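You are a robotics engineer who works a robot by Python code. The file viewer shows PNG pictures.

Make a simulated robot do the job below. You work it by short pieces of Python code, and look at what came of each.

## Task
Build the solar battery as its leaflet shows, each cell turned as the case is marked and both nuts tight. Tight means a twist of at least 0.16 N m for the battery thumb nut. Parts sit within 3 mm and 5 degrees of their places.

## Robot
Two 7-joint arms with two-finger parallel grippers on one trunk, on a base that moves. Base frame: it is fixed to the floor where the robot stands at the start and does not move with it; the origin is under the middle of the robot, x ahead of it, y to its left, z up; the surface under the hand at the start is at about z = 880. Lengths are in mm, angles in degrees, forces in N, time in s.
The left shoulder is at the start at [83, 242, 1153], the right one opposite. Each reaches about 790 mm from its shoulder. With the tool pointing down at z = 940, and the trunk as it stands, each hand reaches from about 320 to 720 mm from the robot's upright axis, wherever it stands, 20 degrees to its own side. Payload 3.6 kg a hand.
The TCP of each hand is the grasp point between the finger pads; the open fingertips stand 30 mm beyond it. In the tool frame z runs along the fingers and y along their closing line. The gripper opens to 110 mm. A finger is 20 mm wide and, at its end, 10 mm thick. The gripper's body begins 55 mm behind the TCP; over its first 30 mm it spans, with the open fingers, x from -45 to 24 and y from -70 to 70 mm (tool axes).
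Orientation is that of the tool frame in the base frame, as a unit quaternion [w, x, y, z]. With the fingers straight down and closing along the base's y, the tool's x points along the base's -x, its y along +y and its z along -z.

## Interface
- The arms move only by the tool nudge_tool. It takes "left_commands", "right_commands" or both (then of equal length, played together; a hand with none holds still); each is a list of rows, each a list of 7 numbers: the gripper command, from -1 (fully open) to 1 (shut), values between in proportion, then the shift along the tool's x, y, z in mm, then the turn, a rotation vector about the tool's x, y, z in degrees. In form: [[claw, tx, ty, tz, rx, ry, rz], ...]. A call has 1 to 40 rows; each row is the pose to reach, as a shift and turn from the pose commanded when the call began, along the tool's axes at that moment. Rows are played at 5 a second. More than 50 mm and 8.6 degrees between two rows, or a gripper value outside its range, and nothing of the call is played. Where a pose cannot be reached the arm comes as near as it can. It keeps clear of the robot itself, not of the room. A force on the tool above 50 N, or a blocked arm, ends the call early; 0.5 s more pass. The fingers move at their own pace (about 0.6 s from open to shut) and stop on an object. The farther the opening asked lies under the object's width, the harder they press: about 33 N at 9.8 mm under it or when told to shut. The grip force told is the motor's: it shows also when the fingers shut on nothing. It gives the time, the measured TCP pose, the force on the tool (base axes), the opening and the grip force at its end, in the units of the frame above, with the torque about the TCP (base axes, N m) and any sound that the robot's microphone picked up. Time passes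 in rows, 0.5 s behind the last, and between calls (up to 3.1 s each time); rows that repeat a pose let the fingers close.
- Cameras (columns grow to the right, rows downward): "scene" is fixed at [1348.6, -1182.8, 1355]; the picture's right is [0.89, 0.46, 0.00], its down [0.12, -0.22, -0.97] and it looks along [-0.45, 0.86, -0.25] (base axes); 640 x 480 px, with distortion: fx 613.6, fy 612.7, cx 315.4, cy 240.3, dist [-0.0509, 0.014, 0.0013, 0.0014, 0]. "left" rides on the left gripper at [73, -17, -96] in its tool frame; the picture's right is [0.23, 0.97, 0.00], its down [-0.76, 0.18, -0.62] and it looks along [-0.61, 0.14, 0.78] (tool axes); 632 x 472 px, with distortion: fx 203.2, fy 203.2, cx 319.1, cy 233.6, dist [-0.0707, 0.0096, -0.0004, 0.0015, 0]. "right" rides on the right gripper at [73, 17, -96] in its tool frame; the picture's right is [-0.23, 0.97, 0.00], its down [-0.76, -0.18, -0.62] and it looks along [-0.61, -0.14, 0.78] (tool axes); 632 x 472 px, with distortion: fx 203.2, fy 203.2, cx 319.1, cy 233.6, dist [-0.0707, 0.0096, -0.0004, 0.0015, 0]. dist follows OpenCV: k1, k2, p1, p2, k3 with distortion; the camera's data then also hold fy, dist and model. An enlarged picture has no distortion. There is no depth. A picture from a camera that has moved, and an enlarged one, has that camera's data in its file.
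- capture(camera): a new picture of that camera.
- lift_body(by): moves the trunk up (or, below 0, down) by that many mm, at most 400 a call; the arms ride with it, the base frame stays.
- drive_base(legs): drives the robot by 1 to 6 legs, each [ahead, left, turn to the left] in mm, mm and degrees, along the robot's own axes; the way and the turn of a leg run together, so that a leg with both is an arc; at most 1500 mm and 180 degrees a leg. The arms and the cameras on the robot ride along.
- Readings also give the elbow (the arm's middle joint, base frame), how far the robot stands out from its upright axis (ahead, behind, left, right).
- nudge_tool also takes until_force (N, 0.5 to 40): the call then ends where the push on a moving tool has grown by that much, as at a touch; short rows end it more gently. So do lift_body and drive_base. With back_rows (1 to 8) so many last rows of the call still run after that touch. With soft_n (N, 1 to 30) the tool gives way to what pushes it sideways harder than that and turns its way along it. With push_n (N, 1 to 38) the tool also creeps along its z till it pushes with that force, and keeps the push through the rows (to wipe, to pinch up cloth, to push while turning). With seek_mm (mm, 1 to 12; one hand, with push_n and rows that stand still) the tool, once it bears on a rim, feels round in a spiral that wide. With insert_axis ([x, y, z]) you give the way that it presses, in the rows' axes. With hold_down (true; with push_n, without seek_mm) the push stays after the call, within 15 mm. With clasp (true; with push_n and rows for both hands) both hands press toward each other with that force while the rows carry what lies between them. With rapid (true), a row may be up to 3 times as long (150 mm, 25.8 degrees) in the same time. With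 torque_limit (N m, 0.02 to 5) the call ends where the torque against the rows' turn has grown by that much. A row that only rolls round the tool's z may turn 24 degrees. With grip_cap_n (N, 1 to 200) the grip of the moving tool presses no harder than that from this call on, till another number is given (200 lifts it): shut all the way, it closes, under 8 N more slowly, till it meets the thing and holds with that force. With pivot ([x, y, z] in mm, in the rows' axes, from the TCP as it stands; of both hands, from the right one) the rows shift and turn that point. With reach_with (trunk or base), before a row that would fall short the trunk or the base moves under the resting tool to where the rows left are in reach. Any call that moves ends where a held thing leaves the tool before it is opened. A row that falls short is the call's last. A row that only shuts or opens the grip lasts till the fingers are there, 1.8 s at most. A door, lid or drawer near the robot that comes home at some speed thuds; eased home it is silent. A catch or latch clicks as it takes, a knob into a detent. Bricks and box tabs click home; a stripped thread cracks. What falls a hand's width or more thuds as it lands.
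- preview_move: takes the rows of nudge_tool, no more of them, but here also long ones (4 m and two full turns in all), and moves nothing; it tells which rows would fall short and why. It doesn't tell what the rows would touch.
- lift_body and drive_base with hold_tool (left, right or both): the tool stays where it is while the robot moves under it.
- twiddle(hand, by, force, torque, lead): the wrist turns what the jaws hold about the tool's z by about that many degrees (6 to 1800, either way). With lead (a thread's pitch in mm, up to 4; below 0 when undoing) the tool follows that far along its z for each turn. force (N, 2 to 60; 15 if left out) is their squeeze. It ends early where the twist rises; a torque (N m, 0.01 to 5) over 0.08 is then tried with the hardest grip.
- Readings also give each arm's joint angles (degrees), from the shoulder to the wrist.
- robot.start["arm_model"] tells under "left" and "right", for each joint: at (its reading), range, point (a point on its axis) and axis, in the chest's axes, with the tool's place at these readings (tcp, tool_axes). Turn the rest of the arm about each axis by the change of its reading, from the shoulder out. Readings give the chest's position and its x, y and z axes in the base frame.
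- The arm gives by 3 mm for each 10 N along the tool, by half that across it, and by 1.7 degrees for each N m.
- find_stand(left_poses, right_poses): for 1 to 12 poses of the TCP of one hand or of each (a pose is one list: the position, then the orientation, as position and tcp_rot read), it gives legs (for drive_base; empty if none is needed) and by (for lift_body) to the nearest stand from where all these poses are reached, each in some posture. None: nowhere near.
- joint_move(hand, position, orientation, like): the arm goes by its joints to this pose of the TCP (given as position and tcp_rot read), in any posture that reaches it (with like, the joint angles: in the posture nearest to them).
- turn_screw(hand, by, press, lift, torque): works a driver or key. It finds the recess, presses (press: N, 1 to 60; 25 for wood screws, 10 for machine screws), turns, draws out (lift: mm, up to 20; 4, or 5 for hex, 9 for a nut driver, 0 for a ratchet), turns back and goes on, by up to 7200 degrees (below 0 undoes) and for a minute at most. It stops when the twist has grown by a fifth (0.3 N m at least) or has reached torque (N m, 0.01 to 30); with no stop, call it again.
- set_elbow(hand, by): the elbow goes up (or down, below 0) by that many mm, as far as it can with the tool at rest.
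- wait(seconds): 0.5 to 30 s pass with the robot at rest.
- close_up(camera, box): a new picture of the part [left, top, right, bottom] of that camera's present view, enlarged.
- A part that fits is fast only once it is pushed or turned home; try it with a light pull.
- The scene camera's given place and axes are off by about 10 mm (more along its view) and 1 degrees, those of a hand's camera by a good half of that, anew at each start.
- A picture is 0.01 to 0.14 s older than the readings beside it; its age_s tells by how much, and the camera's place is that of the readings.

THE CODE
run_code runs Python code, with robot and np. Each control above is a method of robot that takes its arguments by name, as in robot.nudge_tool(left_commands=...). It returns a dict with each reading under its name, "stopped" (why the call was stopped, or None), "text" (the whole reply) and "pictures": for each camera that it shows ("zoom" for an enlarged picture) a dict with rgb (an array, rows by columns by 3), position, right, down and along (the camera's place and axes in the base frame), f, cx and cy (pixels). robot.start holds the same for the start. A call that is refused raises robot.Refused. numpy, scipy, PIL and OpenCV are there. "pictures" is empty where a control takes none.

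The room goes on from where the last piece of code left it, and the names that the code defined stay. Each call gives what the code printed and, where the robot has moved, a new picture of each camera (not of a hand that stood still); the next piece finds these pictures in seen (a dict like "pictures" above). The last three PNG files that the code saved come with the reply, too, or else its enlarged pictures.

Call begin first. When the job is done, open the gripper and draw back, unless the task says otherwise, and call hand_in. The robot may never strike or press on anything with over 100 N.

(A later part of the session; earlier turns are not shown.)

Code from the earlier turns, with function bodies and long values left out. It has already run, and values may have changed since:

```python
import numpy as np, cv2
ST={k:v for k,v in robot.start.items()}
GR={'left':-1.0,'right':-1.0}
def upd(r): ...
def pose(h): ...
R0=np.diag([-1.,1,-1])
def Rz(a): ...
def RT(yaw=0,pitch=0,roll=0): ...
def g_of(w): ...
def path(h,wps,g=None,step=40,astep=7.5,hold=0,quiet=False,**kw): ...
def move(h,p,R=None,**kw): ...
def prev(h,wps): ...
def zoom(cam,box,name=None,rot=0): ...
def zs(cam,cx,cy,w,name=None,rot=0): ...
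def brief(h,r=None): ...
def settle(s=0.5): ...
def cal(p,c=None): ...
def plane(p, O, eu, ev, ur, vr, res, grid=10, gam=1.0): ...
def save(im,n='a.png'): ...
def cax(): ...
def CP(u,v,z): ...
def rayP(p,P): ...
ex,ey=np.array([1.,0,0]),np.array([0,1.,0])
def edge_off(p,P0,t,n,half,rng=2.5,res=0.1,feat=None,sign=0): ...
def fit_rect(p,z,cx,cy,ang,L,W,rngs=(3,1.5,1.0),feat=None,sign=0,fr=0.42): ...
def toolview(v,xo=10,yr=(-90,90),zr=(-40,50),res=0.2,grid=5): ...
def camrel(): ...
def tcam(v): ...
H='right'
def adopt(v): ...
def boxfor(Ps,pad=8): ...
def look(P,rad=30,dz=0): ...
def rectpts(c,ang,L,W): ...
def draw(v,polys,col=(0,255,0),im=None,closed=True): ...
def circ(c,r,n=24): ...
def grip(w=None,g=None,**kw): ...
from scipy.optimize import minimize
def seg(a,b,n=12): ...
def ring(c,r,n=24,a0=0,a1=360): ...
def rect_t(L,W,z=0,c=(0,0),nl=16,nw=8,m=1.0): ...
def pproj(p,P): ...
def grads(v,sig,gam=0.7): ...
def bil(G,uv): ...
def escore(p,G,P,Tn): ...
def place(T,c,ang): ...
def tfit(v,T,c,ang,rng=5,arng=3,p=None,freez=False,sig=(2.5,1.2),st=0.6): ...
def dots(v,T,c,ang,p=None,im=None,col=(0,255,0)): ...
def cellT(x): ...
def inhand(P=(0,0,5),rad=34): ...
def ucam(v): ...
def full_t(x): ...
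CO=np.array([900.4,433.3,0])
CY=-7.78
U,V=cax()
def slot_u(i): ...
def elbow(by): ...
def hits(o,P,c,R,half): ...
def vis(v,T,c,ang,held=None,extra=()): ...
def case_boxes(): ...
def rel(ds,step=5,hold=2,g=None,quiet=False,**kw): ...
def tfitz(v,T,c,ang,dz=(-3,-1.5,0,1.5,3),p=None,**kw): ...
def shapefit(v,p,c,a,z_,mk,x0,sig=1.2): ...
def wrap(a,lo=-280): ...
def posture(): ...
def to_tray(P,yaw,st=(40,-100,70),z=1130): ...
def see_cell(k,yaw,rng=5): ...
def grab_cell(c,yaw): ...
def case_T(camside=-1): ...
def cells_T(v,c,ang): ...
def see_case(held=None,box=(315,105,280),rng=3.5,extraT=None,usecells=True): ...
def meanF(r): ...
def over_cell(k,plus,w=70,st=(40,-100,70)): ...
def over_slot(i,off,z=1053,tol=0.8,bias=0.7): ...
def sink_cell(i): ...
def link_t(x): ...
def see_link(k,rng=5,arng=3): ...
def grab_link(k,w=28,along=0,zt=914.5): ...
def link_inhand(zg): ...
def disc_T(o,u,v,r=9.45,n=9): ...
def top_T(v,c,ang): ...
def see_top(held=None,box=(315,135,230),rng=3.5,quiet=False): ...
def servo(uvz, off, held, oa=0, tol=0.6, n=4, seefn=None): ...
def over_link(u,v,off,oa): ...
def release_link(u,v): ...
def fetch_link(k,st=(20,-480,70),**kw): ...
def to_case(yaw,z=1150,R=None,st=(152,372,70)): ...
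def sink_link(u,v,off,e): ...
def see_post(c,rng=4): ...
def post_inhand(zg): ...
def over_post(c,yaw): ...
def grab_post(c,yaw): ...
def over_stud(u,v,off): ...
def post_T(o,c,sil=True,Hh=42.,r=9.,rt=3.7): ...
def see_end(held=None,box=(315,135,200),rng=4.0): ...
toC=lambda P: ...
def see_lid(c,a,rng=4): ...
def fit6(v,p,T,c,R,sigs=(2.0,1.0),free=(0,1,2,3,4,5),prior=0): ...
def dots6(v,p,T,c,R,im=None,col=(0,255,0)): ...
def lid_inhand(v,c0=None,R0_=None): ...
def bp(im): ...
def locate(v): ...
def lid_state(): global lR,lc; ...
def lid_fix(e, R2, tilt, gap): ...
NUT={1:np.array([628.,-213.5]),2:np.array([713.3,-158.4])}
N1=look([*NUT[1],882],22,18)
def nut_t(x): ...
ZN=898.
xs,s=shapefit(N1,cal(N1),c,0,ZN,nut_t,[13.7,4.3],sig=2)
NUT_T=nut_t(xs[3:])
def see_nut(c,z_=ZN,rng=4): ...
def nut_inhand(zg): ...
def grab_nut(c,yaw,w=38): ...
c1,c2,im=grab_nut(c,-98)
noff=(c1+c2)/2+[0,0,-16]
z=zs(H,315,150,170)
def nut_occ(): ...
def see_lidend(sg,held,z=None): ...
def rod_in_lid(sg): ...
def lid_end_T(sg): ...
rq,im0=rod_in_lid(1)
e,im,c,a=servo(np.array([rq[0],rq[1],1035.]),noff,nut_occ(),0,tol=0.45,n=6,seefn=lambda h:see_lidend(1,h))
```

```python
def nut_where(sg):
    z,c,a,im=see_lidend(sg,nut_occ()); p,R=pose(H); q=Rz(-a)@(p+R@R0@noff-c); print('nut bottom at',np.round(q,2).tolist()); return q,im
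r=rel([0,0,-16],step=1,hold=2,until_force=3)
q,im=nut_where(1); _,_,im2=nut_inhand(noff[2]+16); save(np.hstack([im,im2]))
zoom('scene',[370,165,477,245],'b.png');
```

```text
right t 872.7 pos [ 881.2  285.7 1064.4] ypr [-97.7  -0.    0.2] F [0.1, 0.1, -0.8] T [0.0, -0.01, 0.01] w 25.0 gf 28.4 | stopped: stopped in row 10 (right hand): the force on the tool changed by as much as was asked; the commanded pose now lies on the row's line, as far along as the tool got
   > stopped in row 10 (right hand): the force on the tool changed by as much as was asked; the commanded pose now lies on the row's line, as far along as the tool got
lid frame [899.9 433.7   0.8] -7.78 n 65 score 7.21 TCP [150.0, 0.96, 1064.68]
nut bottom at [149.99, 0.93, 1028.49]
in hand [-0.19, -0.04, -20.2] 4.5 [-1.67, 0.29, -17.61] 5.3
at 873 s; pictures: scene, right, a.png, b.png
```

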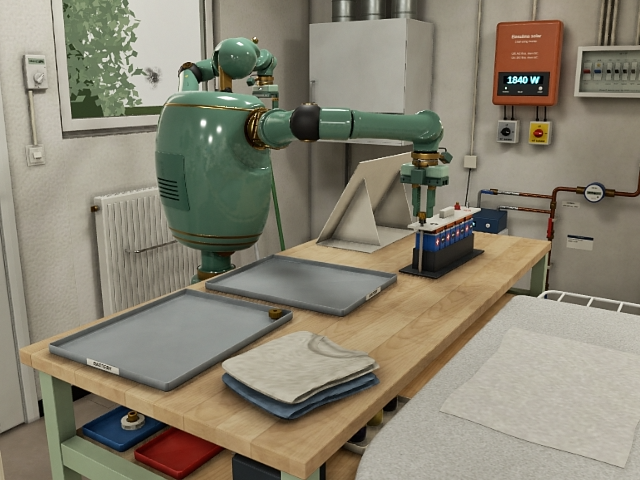

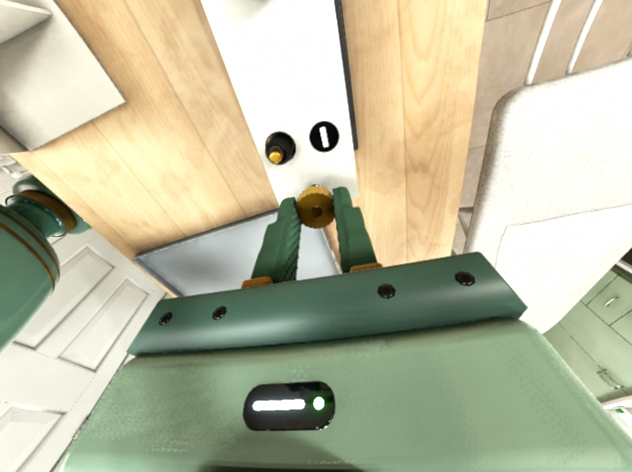

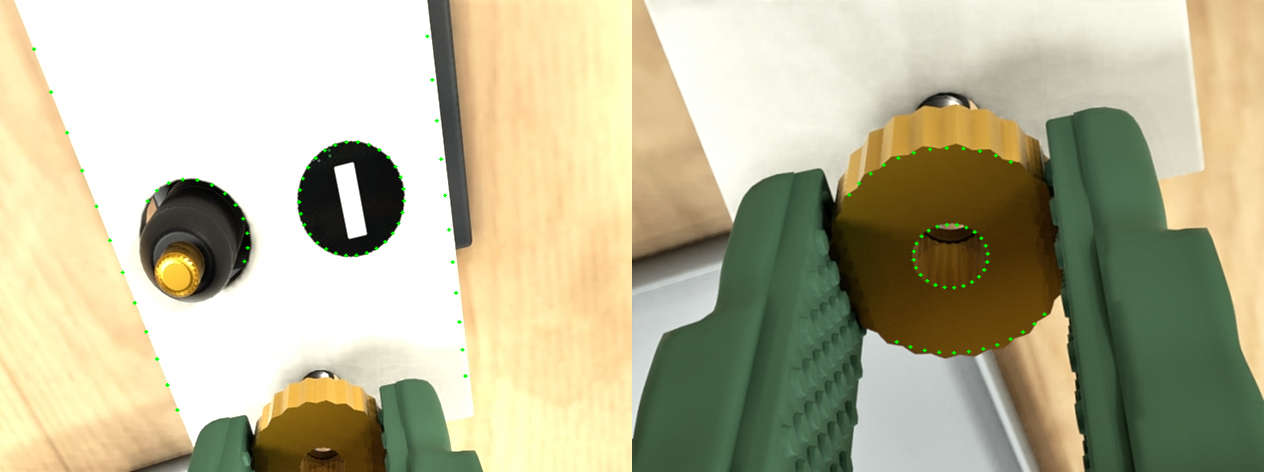

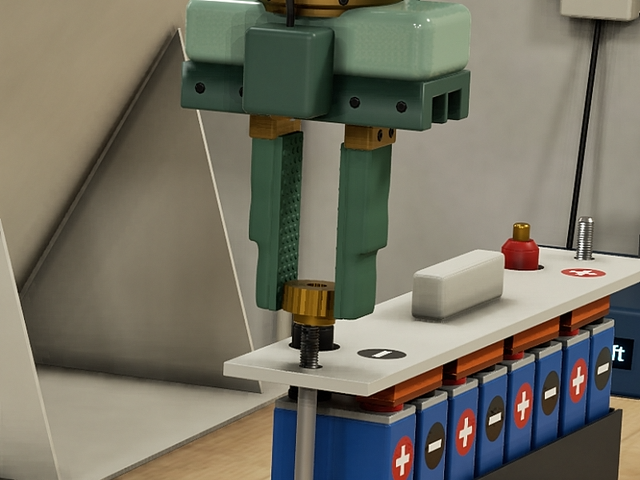

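```python
r=rel(-1.3*V,hold=2)
r=upd(robot.nudge_tool(right_commands=[[1,0,0,0,0,0,0]]*6,push_n=4)); brief(H,r)
q,im=nut_where(1); _,_,im2=nut_inhand(noff[2]+16); save(np.hstack([im,im2]))
zoom('scene',[370,165,477,245],'b.png');
```

```text
right t 873.3 pos [ 880.1  285.9 1065.4] ypr [-97.7  -0.    0.2] F [0.5, -0.4, -0.8] T [-0.03, 0.0, 0.02] w 25.0 gf 28.3 | stopped: None
   > right_mean force: [0.04, -0.64, -0.76]
right t 875.0 pos [ 880.1  286.3 1057.1] ypr [-97.7  -0.1   0.1] F [0.3, -0.1, -0.5] T [-0.02, -0.02, 0.01] w 25.0 gf 28.5 | stopped: None
   > right_mean force: [-0.06, 0.07, -0.4]
lid frame [899.6 434.1   0.7] -7.85 n 65 score 7.03 TCP [150.45, -0.14, 1055.94]
nut bottom at [150.45, -0.2, 1019.74]
in hand [-0.11, -0.03, -20.2] 5.29 [-1.58, 0.3, -17.73] 6.1
at 875 s; pictures: scene, right, a.png, b.png
```

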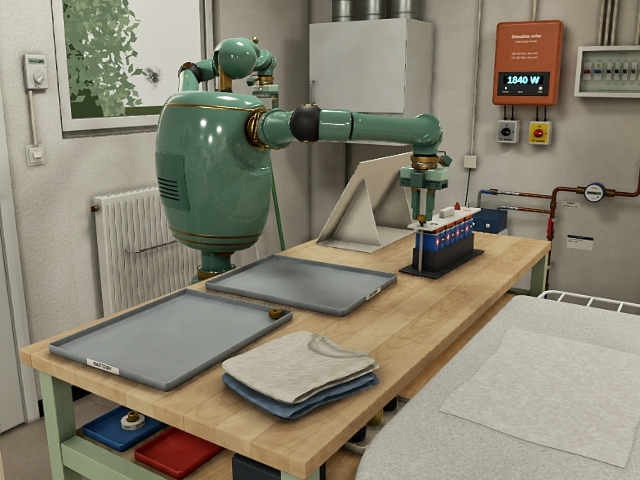

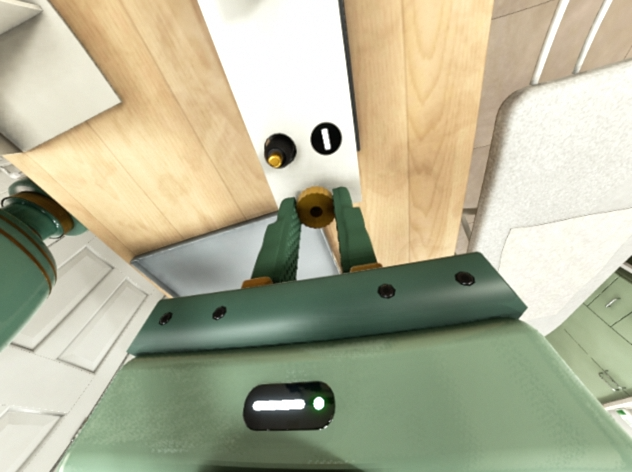

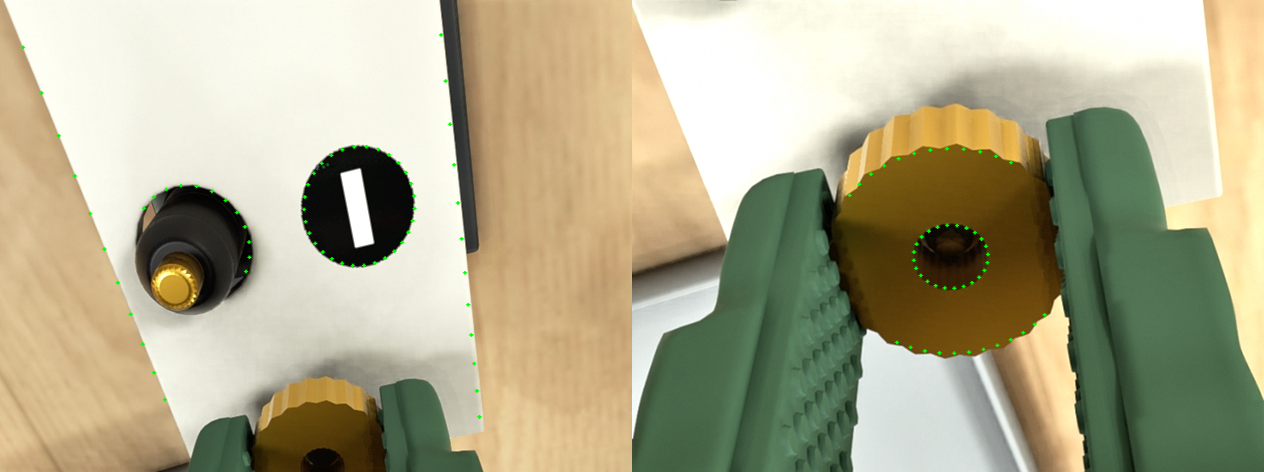

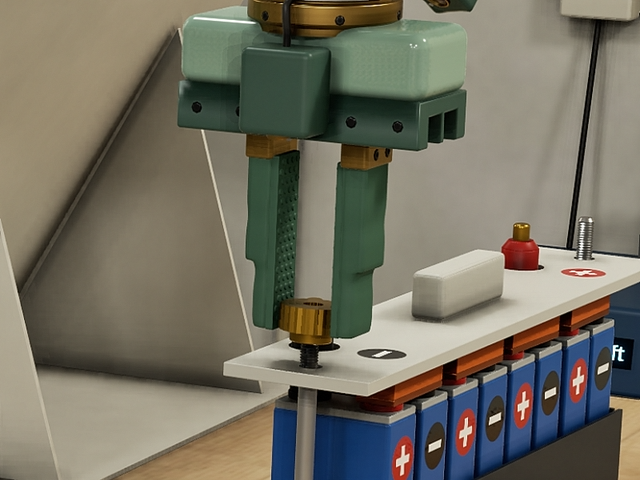

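```python
noff=np.array([-1.0,0.1,-34.3])
r=rel([0,0,-14],step=1,hold=2,until_force=3)
q,im=nut_where(1); _,_,im2=nut_inhand(noff[2]+16); save(np.hstack([im,im2]))
zoom('scene',[370,165,477,245],'b.png'); print(r['text'][-500:])
```

```text
right t 876.9 pos [ 880.2  284.6 1052.4] ypr [-97.7  -0.    0.2] F [-1.3, -0.8, -1.9] T [0.05, -0.03, 0.01] w 25.0 gf 28.5 | stopped: stopped in row 7 (right hand): the force on the tool changed by as much as was asked; the commanded pose now lies on the row's line, as far along as the tool got
   > stopped in row 7 (right hand): the force on the tool changed by as much as was asked; the commanded pose now lies on the row's line, as far along as the tool got
lid frame [899.4 432.8  -0.3] -7.94 n 65 score 6.99 TCP [151.03, -0.22, 1050.63]
nut bottom at [150.02, -0.01, 1016.33]
in hand [-1.0, 0.17, -18.3] 6.41 [0.19, -0.13, -20.3] 6.97
30.4, 1268.1]
right joints allow a turn about the tool's z of: [270.0, -100.0]
trunk travel left (down, up): [-351.0, 412.0]
robot x, y, heading: [159.1, 371.2, 69.4]
stands out: [481.0, 287.0, 540.0, 765.0]
chest position: [171.7, 405.6, 1237.9]
chest axes: [[0.3494, 0.931, -0.1055], [-0.9362, 0.3514, 0.0002], [0.0373, 0.0987, 0.9944]]
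stopped in row 7 (right hand): the force on the tool changed by as much as was asked; the commanded pose now lies on the row's line, as far along as the tool got
at 877 s; pictures: scene, right, a.png, b.png
```

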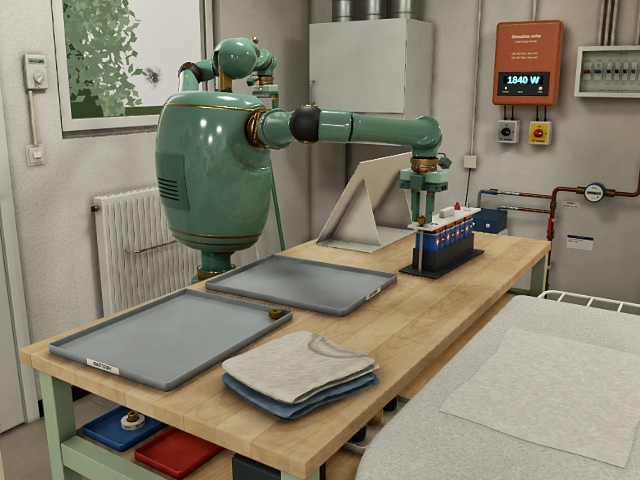

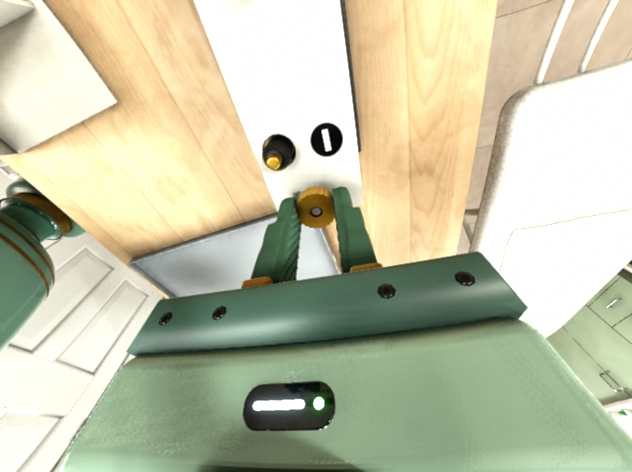

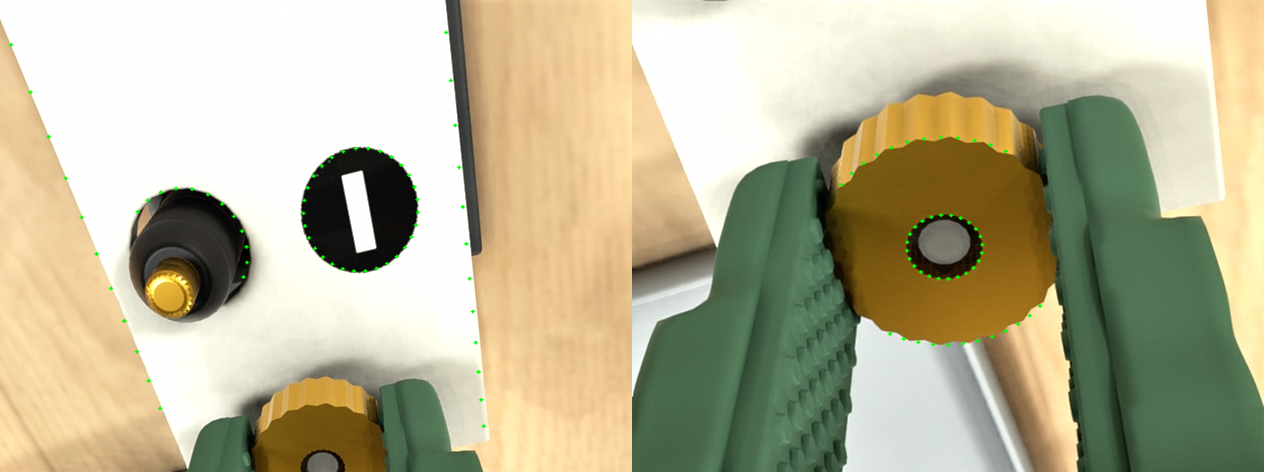

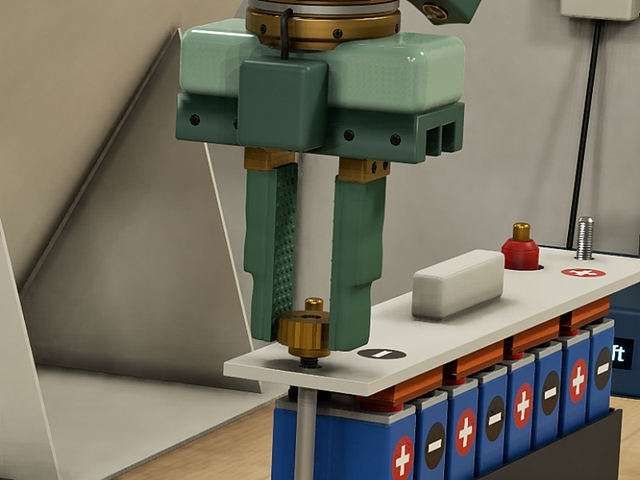

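```python
def protrusion(zg=-20.3):
    z=inhand((0,0,-zg),22); pu=ucam(z); T=NUT_T[(np.abs(NUT_T[:,1])<9.5)&((np.hypot(NUT_T[:,0],NUT_T[:,1])>6)|(NUT_T[:,0]<1))]
    c,_,s=tfit(z,T,[0,0,zg],0,rng=3,arng=0,p=pu,st=0.4,sig=(2.5,2)); Tr=ring([0,0,0],2.9,24); G=grads(z,1.5)
    hs=np.arange(-4,9,0.1); sc=[max(escore(pu,G,*place(Tr,c+[0,dy,h],0)) for dy in(-.3,0,.3)) for h in hs]; h=hs[int(np.argmax(sc))]
    print('nut top centre',np.round(c,2).tolist(),'rod tip above it',round(h,2),'score',round(max(sc),2)); return h,dots(z,Tr,c+[0,0,h],0,p=pu,im=dots(z,T,c,0,p=pu),col=(255,0,0))
noff=np.array([0,-0.1,-36.2])
h0,im0=protrusion()
rows=[[1,0,0,0,0,0,float(a)] for a in np.arange(10,241,10)]; rows+=[rows[-1]]*2
r=upd(robot.nudge_tool(right_commands=rows,push_n=3,torque_limit=0.1)); brief(H,r); print(ST['right_joint angles'])
h1,im=protrusion(); save(np.hstack([im0,im])); zoom('scene',[370,165,477,245],'b.png');
```

```text
nut top centre [0.19, -0.13, -20.3] rod tip above it -1.0 score 7.3
right t 882.5 pos [ 880.3  286.2 1050.5] ypr [22.3  0.   0.2] F [0.2, 3.0, 1.2] T [-0.01, -0.06, 0.0] w 25.0 gf 28.2 | stopped: None
   > right_mean force: [1.35, 2.2, 2.73]
[95.8, 117.1, -88.9, 86.0, -125.5, 110.6, 160.3]
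nut top centre [0.23, -0.15, -20.3] rod tip above it -0.2 score 9.61
at 882 s; pictures: scene, right, a.png, b.png
```

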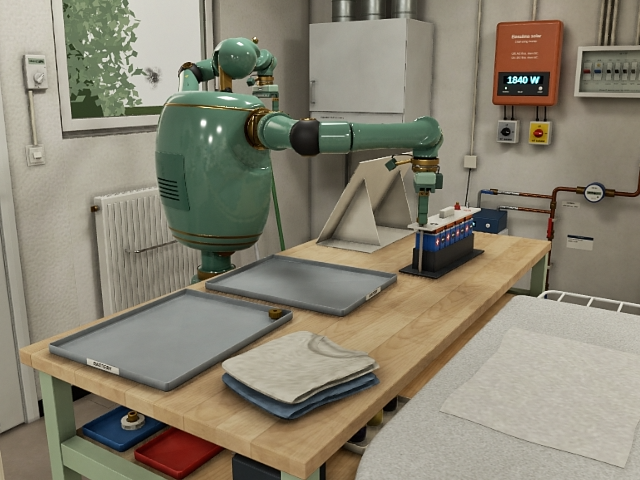

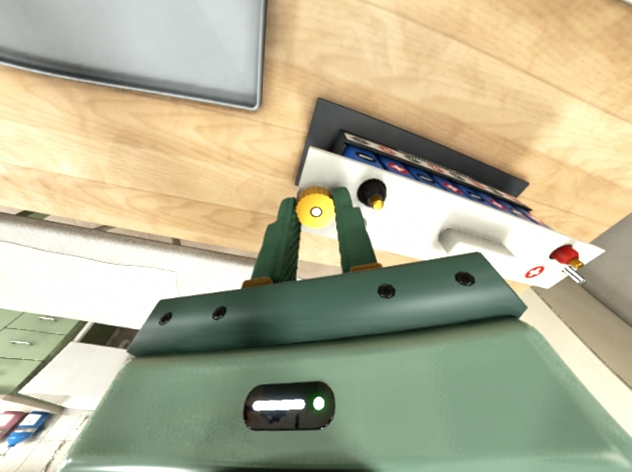

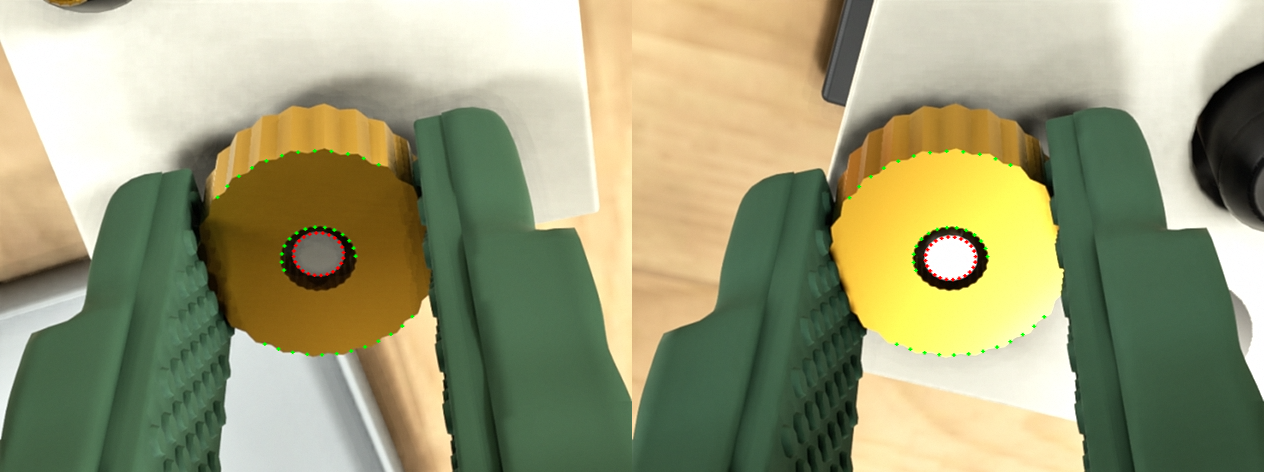

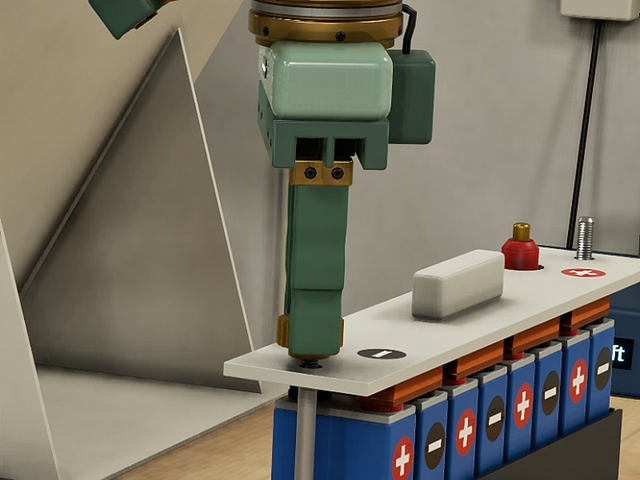

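```python
grip(33); g=GR[H]
rel([0.3,0.4,2],hold=1,quiet=True)
rows=[[g,0,0,0,0,0,-float(a)] for a in np.arange(15,181,15)]; rows+=[rows[-1]]
r=upd(robot.nudge_tool(right_commands=rows,until_force=5)); brief(H,r)
def nut_rel(zg):
    z=inhand((0,0,-zg),22); pu=ucam(z); T=NUT_T[(np.abs(NUT_T[:,1])<11.5)&((np.hypot(NUT_T[:,0],NUT_T[:,1])>6)|(NUT_T[:,0]<-1))]
    c,_,s=tfitz(z,T,[0,0,zg],0,dz=(-1.5,0,1.5),rng=2.5,arng=0,p=pu,st=0.4,sig=(2.5,2)); print('nut in tool',np.round(c,2).tolist(),round(s,2)); return c,dots(z,T,c,0,p=pu)
c,im=nut_rel(-22.3); save(im)
```

```text
right t 883.0 pos [ 880.2  285.  1051.4] ypr [22.1  0.   0.2] F [-0.2, 0.1, 1.0] T [0.01, -0.04, 0.0] w 33.2 gf 0.1 | stopped: None
   > right_mean force: [-0.12, 1.06, 0.32]
right t 886.6 pos [ 880.6  285.6 1053.4] ypr [-157.6    0.1   -0.1] F [0.9, -0.4, -0.2] T [-0.01, 0.05, -0.03] w 33.2 gf 0.1 | stopped: None
nut in tool [1.27, -0.32, -22.66] 7.14
at 887 s; pictures: scene, right, a.png
```

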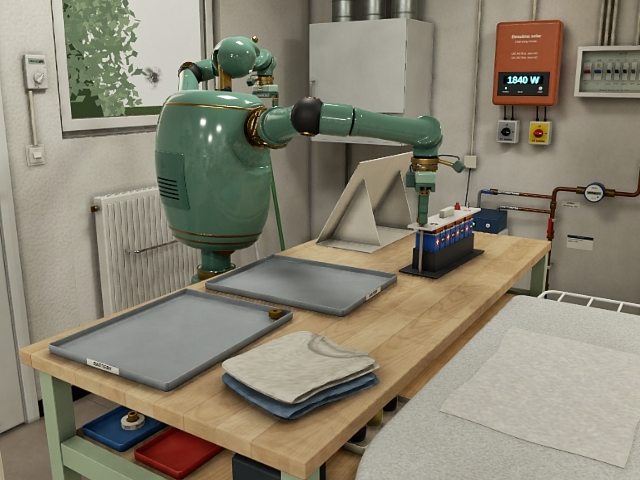

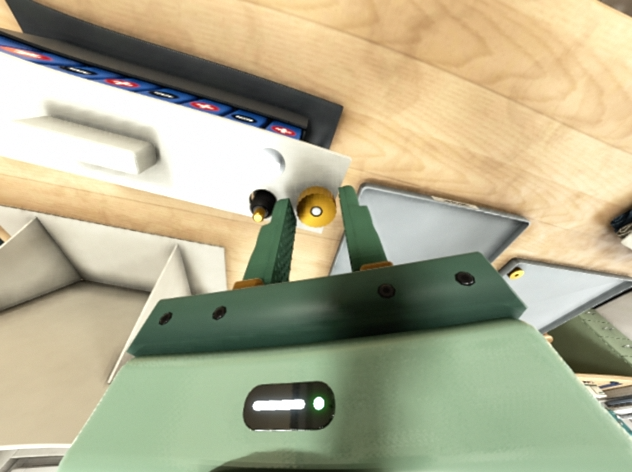

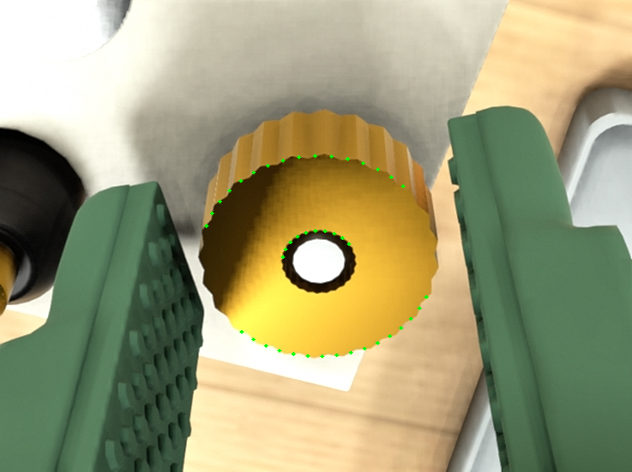

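```python
def centre_nut(zg,tol=0.6,n=4,want=None):
    for it in range(n+1):
        c,im=nut_rel(zg); zg=c[2]; d=np.array([c[0],c[1],0 if want is None else c[2]-want])
        if (np.hypot(c[0],c[1])<tol and abs(d[2])<1.2) or it==n: break
        rel(pose(H)[1]@R0@(0.8*d),hold=2,quiet=True); zg=c[2]-0.8*d[2]
    return c,im
c,im=centre_nut(-22.5)
r=upd(robot.twiddle(hand=H,by=1080,force=15,lead=1.25)); brief(H,r); print(ST['right_joint angles'])
GR[H]=g_of(ST['right_gripper_width'])
c,im=nut_rel(-22.5); h,im2=protrusion(c[2]); save(np.hstack([im,im2])); zoom('scene',[370,165,477,245],'b.png');
```

```text
nut in tool [1.24, -0.32, -22.48] 7.06
nut in tool [0.78, -0.59, -21.9] 7.27
nut in tool [0.06, -0.58, -21.71] 7.2
right t 953.3 pos [ 880.7  285.3 1051.2] ypr [-3.9 -0.3 -0.4] F [0.6, -0.7, -0.3] T [0.01, -0.01, 0.03] w 40.2 gf 0.1 | stopped: None
   > right_mean force: [0.02, 0.37, 0.46]
   > fingers rolled: 688.0
   > strokes: 10
[122.2, 117.6, -99.1, 85.9, -150.6, 130.6, 173.6]
nut in tool [0.22, 0.42, -21.89] 5.96
nut top centre [0.16, 0.44, -21.89] rod tip above it 2.2 score 6.08
at 953 s; pictures: scene, right, a.png, b.png
```

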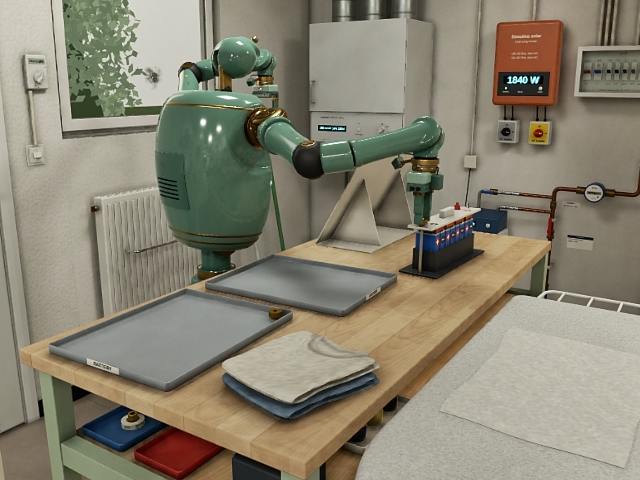

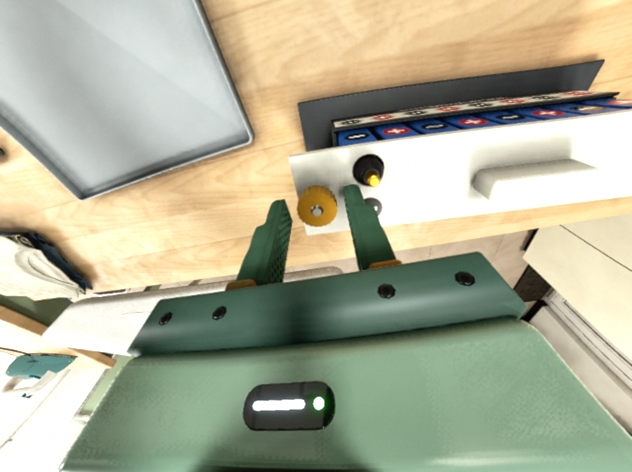

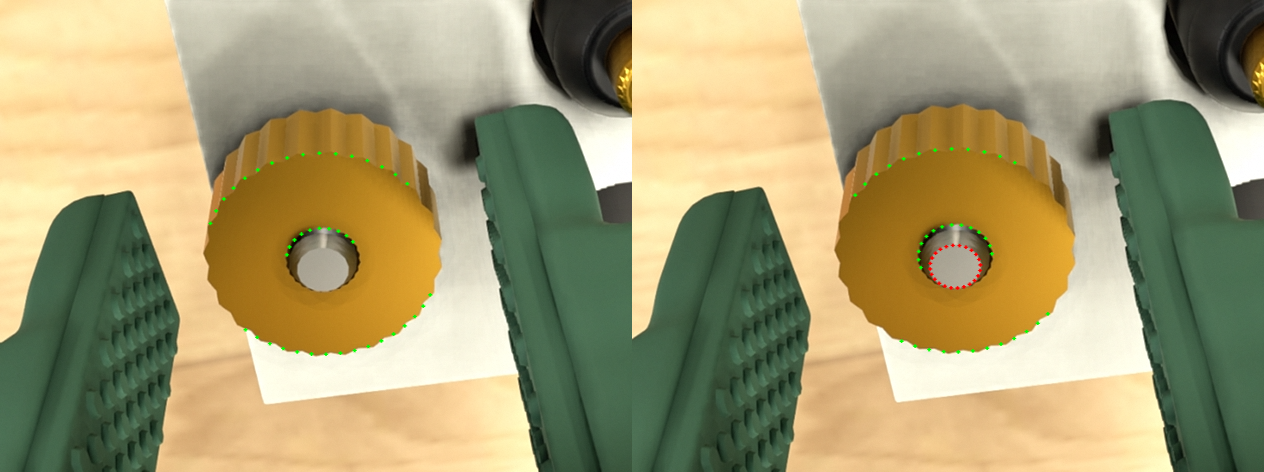

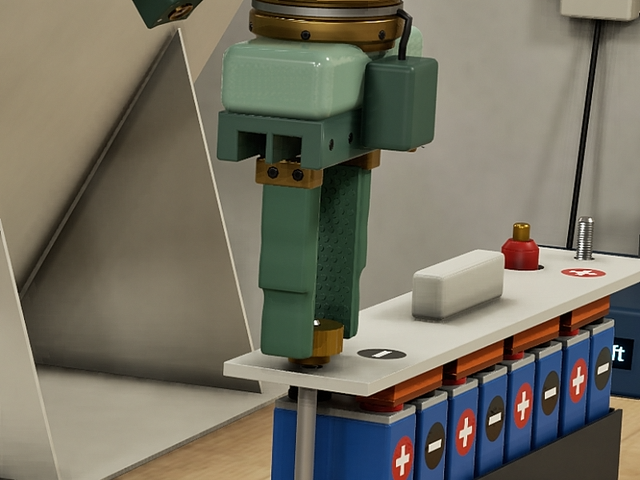

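```python
def wind_back(q7=-100):
    grip(33); g=GR[H]; A=ST['right_joint angles'][6]-q7
    if A>5:
        n=int(np.ceil(A/15)); rows=[[g,0,0,0,0,0,-float(A*(i+1)/n)] for i in range(n)]; rows+=[rows[-1]]*2
        r=upd(robot.nudge_tool(right_commands=rows,until_force=5)); brief(H,r); assert not r['stopped']
def stroke(A,tl=0.07,st=10,cap=200):
    r=grip(g=1,grip_cap_n=cap)
    n=int(np.ceil(A/st)); rows=[[1,0,0,float(1.25*A*(i+1)/n/360),0,0,float(A*(i+1)/n)] for i in range(n)]; rows+=[rows[-1]]*2
    q0=ST['right_joint angles'][6]; r=upd(robot.nudge_tool(right_commands=rows,torque_limit=tl)); brief(H,r); print('  turned',round(ST['right_joint angles'][6]-q0,1),ST['right_joint angles']); return r
wind_back(-110); c,im=centre_nut(-22,want=-22)
r=stroke(250); h,im=protrusion(c[2])
if not r['stopped']:
    wind_back(-110); c,im=centre_nut(-22,want=-22)
    r=stroke(250); h,im=protrusion(c[2])
save(im); zoom('scene',[370,165,477,245],'b.png');
```

```text
right t 953.9 pos [ 878.9  285.1 1051.2] ypr [-3.9 -0.4 -0.4] F [0.2, 0.0, 0.0] T [0.01, 0.02, 0.02] w 33.0 gf 0.0 | stopped: None
   > right_mean force: [0.13, -0.21, -0.15]
right t 958.5 pos [ 878.8  284.8 1051.1] ypr [-80.2   0.2  -0.6] F [-0.4, 0.3, -0.6] T [-0.02, 0.03, 0.04] w 33.0 gf 0.1 | stopped: None
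   > right_mean force: [0.14, -0.05, -0.17]
nut in tool [-0.01, 0.68, -22.22] 6.79
nut in tool [0.3, 0.24, -22.58] 6.64
right t 959.8 pos [ 878.5  284.1 1050.8] ypr [-80.3   0.2  -0.6] F [0.6, -0.3, 0.8] T [0.0, -0.01, 0.0] w 25.1 gf 33.0 | stopped: None
   > right_mean force: [0.51, -0.01, 0.59]
right t 965.7 pos [ 880.9  286.3 1050.1] ypr [29.4 -0.4  0.3] F [0.5, 3.7, 1.3] T [-0.11, 0.0, 0.0] w 25.1 gf 33.1 | stopped: None
   > right_mean force: [-0.36, 1.8, 1.3]
  turned 238.1 [111.3, 117.0, -94.2, 85.6, -139.8, 122.9, 145.7]
nut top centre [0.58, -0.29, -22.58] rod tip above it 2.9 score 6.63
right t 966.7 pos [ 881.2  286.7 1049.6] ypr [29.3 -0.4  0.1] F [0.9, 0.6, 0.2] T [0.0, -0.01, 0.05] w 33.0 gf 0.0 | stopped: None
   > right_mean force: [-0.14, -0.28, 0.35]
right t 970.9 pos [ 880.4  286.4 1050.5] ypr [-74.2   0.2  -0.7] F [1.1, 0.0, -0.5] T [-0.01, -0.01, 0.0] w 33.0 gf 0.1 | stopped: None
   > right_mean force: [-0.05, -0.39, -0.27]
nut in tool [1.14, -0.17, -22.85] 6.73
nut in tool [-0.34, -0.68, -21.74] 6.76
nut in tool [-0.26, -0.65, -21.78] 6.81
nut in tool [-0.26, 0.05, -22.3] 6.77
right t 973.8 pos [ 881.8  285.  1049.9] ypr [-74.5   0.2  -0.7] F [1.1, 0.4, 0.5] T [0.02, -0.03, -0.01] w 26.5 gf 33.3 | stopped: None
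   > right_mean force: [0.08, -0.2, 0.15]
right t 979.1 pos [ 879.   284.7 1047.6] ypr [54.9 -0.4  0.2] F [1.6, 0.5, -0.5] T [0.02, -0.01, -0.15] w 25.1 gf 32.8 | stopped: stopped in row 25 (right hand): the torque grew by the amount asked; the commanded pose is now the measured one
   > stopped in row 25 (right hand): the torque grew by the amount asked; the commanded pose is now the measured one
  turned 222.1 [106.9, 117.0, -94.1, 86.0, -134.9, 117.9, 123.6]
nut top centre [1.79, -0.25, -22.3] rod tip above it 3.8 score 6.82
at 979 s; pictures: scene, right, a.png, b.png
```

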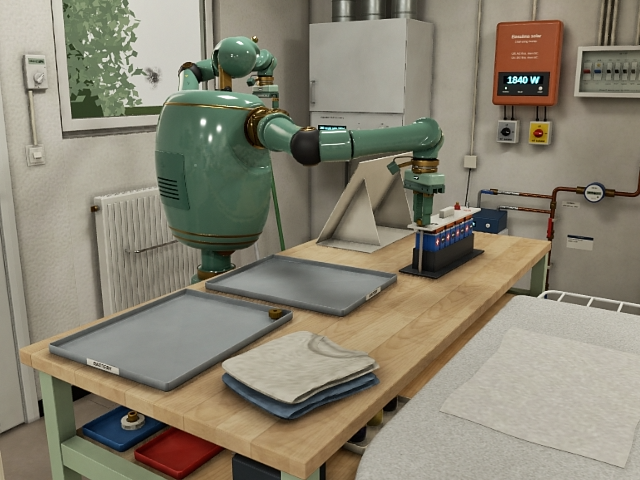

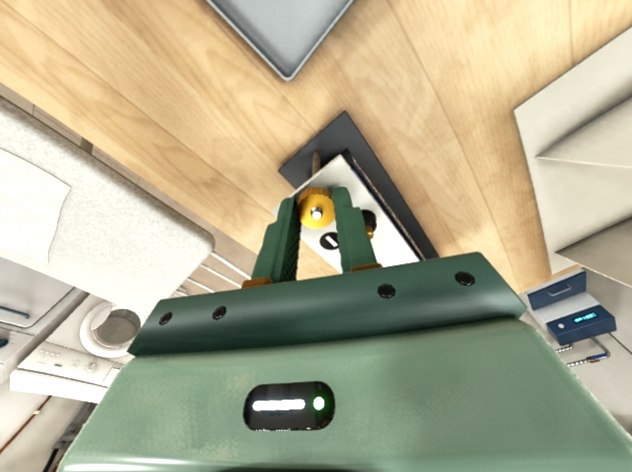

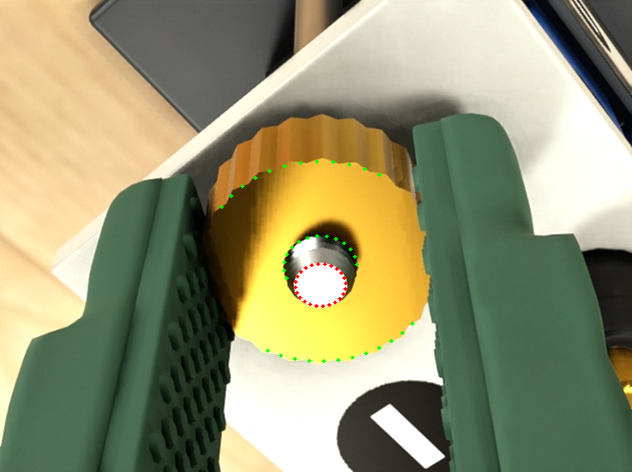

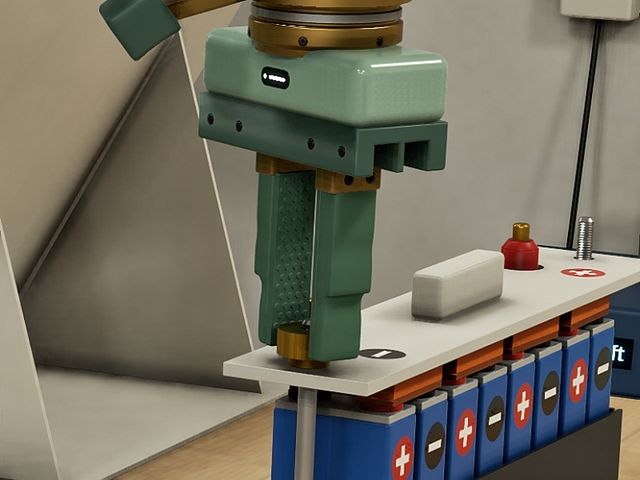

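```python
def meanT(n=6):
    Ts=[];Fs=[]
    for i in range(n): r=settle(); Ts.append(r['right_ft_torque']); Fs.append(r['right_mean force'])
    print('torque',np.round(np.mean(Ts,0),3).tolist(),'force',np.round(np.mean(Fs,0),2).tolist()); return np.mean(Ts,0)
meanT()
grip(33); meanT(4)
rel([0,0,45],step=8,hold=1,quiet=True)
zoom('scene',[395,175,502,255],'b.png');
```

```text
torque [0.008, -0.043, -0.103] force [1.68, 0.89, -0.02]
right t 982.8 pos [ 878.7  284.7 1047.5] ypr [55.4 -0.5  0.4] F [0.1, -0.2, -0.2] T [-0.02, 0.02, 0.02] w 32.8 gf 0.1 | stopped: None
   > right_mean force: [0.52, 0.4, -0.34]
torque [0.002, 0.02, 0.025] force [0.0, 0.08, -0.12]
at 987 s; pictures: scene, right, b.png
```

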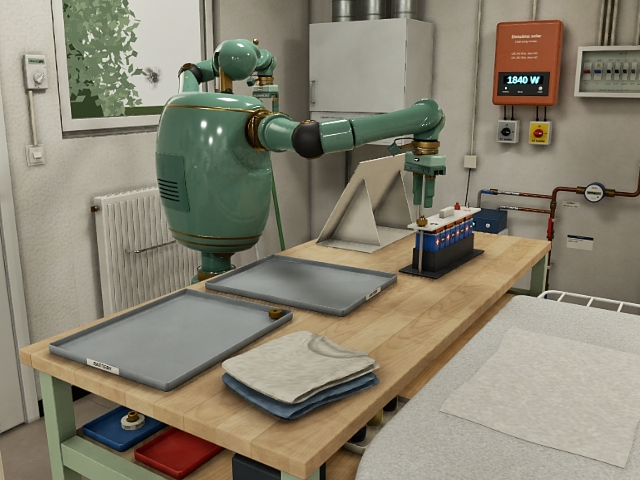

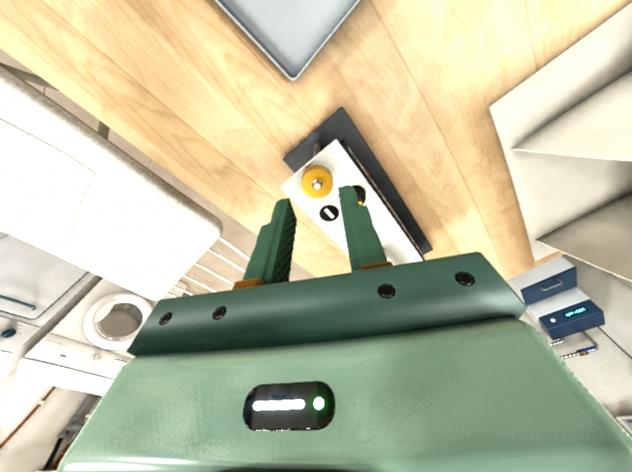

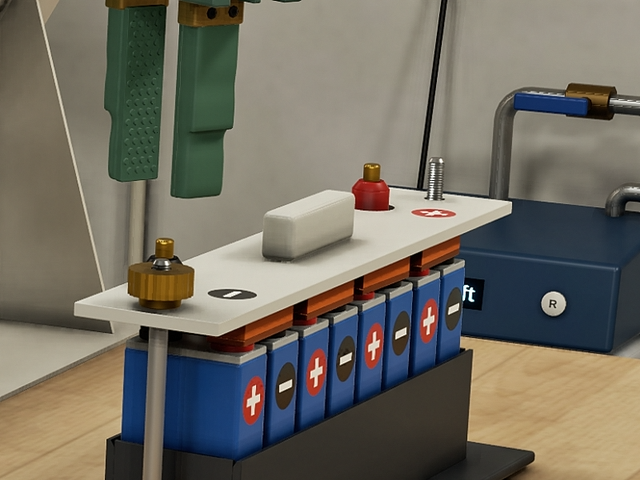

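```python
p,R=pose(H); path(H,[([p[0],p[1]+30,1120],RT(-240)),([870,400,1120],RT(-160))],quiet=True)
to_tray(NUT[2],-92,st=(50,-330,70),z=1110); move(H,[*NUT[2],945],RT(-92),g=g_of(34),hold=2)
c,im=see_nut(NUT[2]); z=look([c[0]+8,c[1],898],36)
save(np.hstack([im,plane(cal(z),[c[0],c[1],898],ex,ey,(-25,40),(-23,24.2),0.1,2)[:472]]))
```

```text
base [  53.5 -321.6   69.4] stopped None
right t 998.9 pos [ 712.7 -159.2 1110.8] ypr [-91.8   0.2   0.1] F [0.6, 0.8, 0.0] T [-0.01, 0.03, -0.01] w 32.8 gf 0.0 | stopped: None
[66.6, 87.0, -46.1, 92.8, -139.1, 131.7, -61.8] [608.6, -420.2, 1229.5]
right t 1000.5 pos [ 712.9 -157.9  945. ] ypr [-91.9  -0.2  -0.2] F [-0.8, 0.0, -0.4] T [0.01, -0.04, -0.03] w 32.8 gf 0.1 | stopped: None
   > right_mean force: [0.53, 0.21, -0.59]
nut [ 712.7 -159.4  898. ] score 6.05 in tool [-2.2  0.7 46.5]
at 1001 s; pictures: scene, right, left, a.png
```

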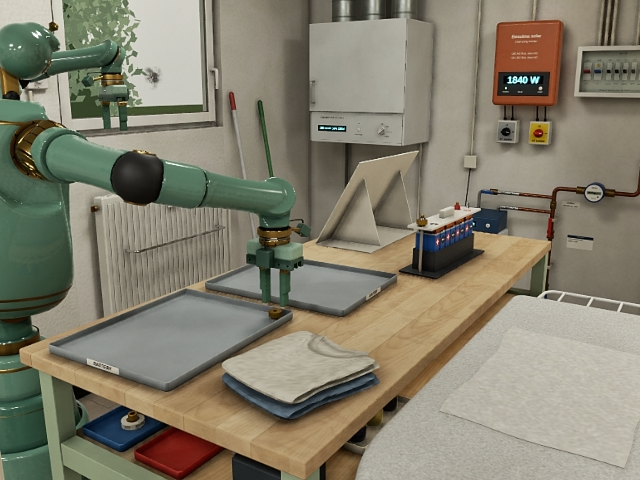

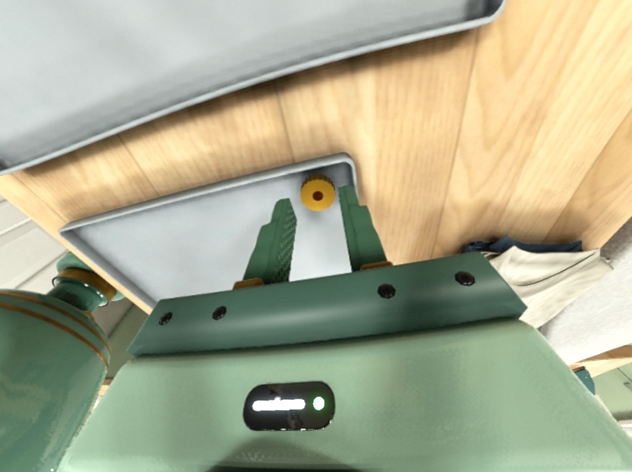

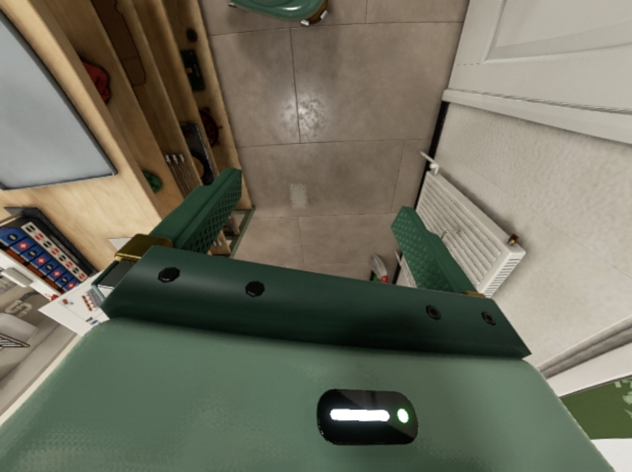

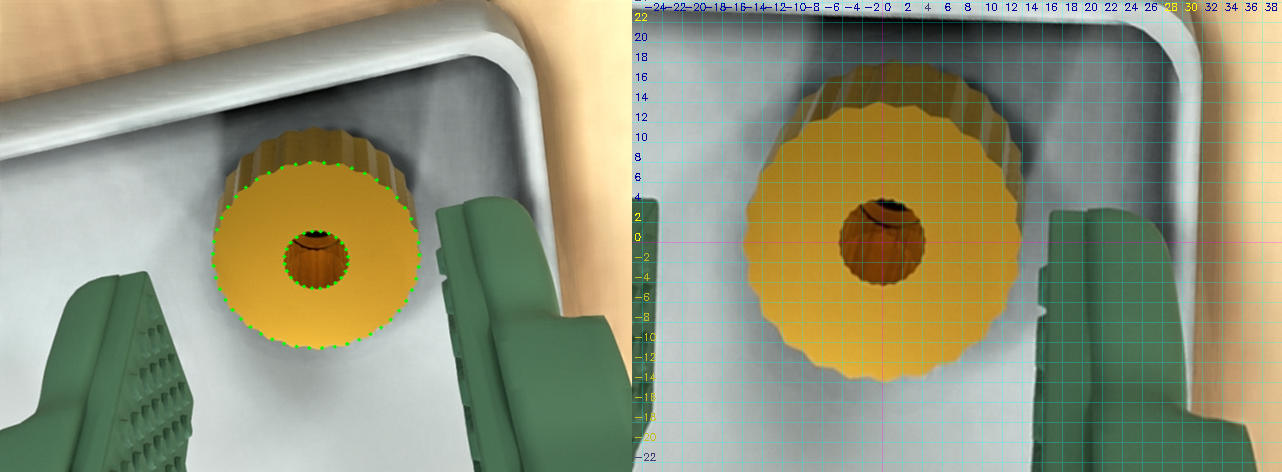

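```python
c1,c2,im=grab_nut(c,-92,w=34); save(im,'c.png')
noff=(c1+c2)/2+[0,0,-16]
to_case(CY-90,z=1120,st=(158,420,70))
Rn=RT(CY-270); P=CP(-150,0,1072)-Rn@R0@noff
wps=[((P+pose(H)[0])/2,RT(CY-180)),(P,Rn)]; r=prev(H,wps)
if 'every row' in r['text']:
    path(H,wps,hold=2); posture(); print(ST['right_joint angles'],ST['right_elbow'])
    rq,im=rod_in_lid(-1); save(im)
```

```text
nut [ 712.7 -159.4  898. ] score 6.31 in tool [-2.2  0.7 46.5]
nut [ 713.4 -160.5  898. ] score 6.21 in tool [ 0.4 -0.1 37.4]
right t 1002.9 pos [ 713.5 -160.   918. ] ypr [-91.9  -0.2   0.2] F [-0.1, -0.1, -0.3] T [0.02, 0.01, 0.02] w 32.8 gf 0.1 | stopped: None
   > right_mean force: [-0.04, 0.29, -0.58]
nut [ 711.8 -161.4  898. ] score 6.95 in tool [-0.2  0.2 19.4]
right t 1004.8 pos [ 713.  -160.4  917.5] ypr [-91.9  -0.2   0.2] F [0.2, -0.4, 0.5] T [-0.01, 0.02, 0.0] w 25.8 gf 6.5 | stopped: None
   > right_mean force: [0.05, -0.09, 0.3]
right t 1005.3 pos [ 712.6 -159.2  918. ] ypr [-91.9   0.1   0.2] F [-1.1, 0.0, 0.7] T [-0.01, 0.04, -0.02] w 25.1 gf 31.3 | stopped: None
   > right_mean force: [-0.2, 0.03, 0.2]
in hand [0.79, -0.31, -19.72] 6.49 [-0.04, -0.15, -18.4] 6.66
base [157.1 413.5  69.3] stopped None
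every row is in reach
right t 1022.2 pos [ 919.5  580.3 1107.9] ypr [82.1  0.3  0. ] F [0.5, 0.3, 0.1] T [-0.05, -0.02, 0.01] w 25.0 gf 31.6 | stopped: None
   > right_mean force: [-0.2, 0.32, -0.06]
elbow [717.0, 372.1, 1270.3] [122.8, 73.9, -115.0, 56.8, -122.9, 115.9, 110.1]
[122.8, 73.9, -115.0, 56.8, -122.9, 115.9, 110.1] [717.0, 372.1, 1270.3]
lid frame [902.3 432.3   1.7] -7.51 n 78 score 7.49 TCP [-147.55, -1.18, 1106.02]
rod [-149.48, 0.68, 1030.7] 4.21
at 1024 s; pictures: scene, right, left, c.png, a.png
```

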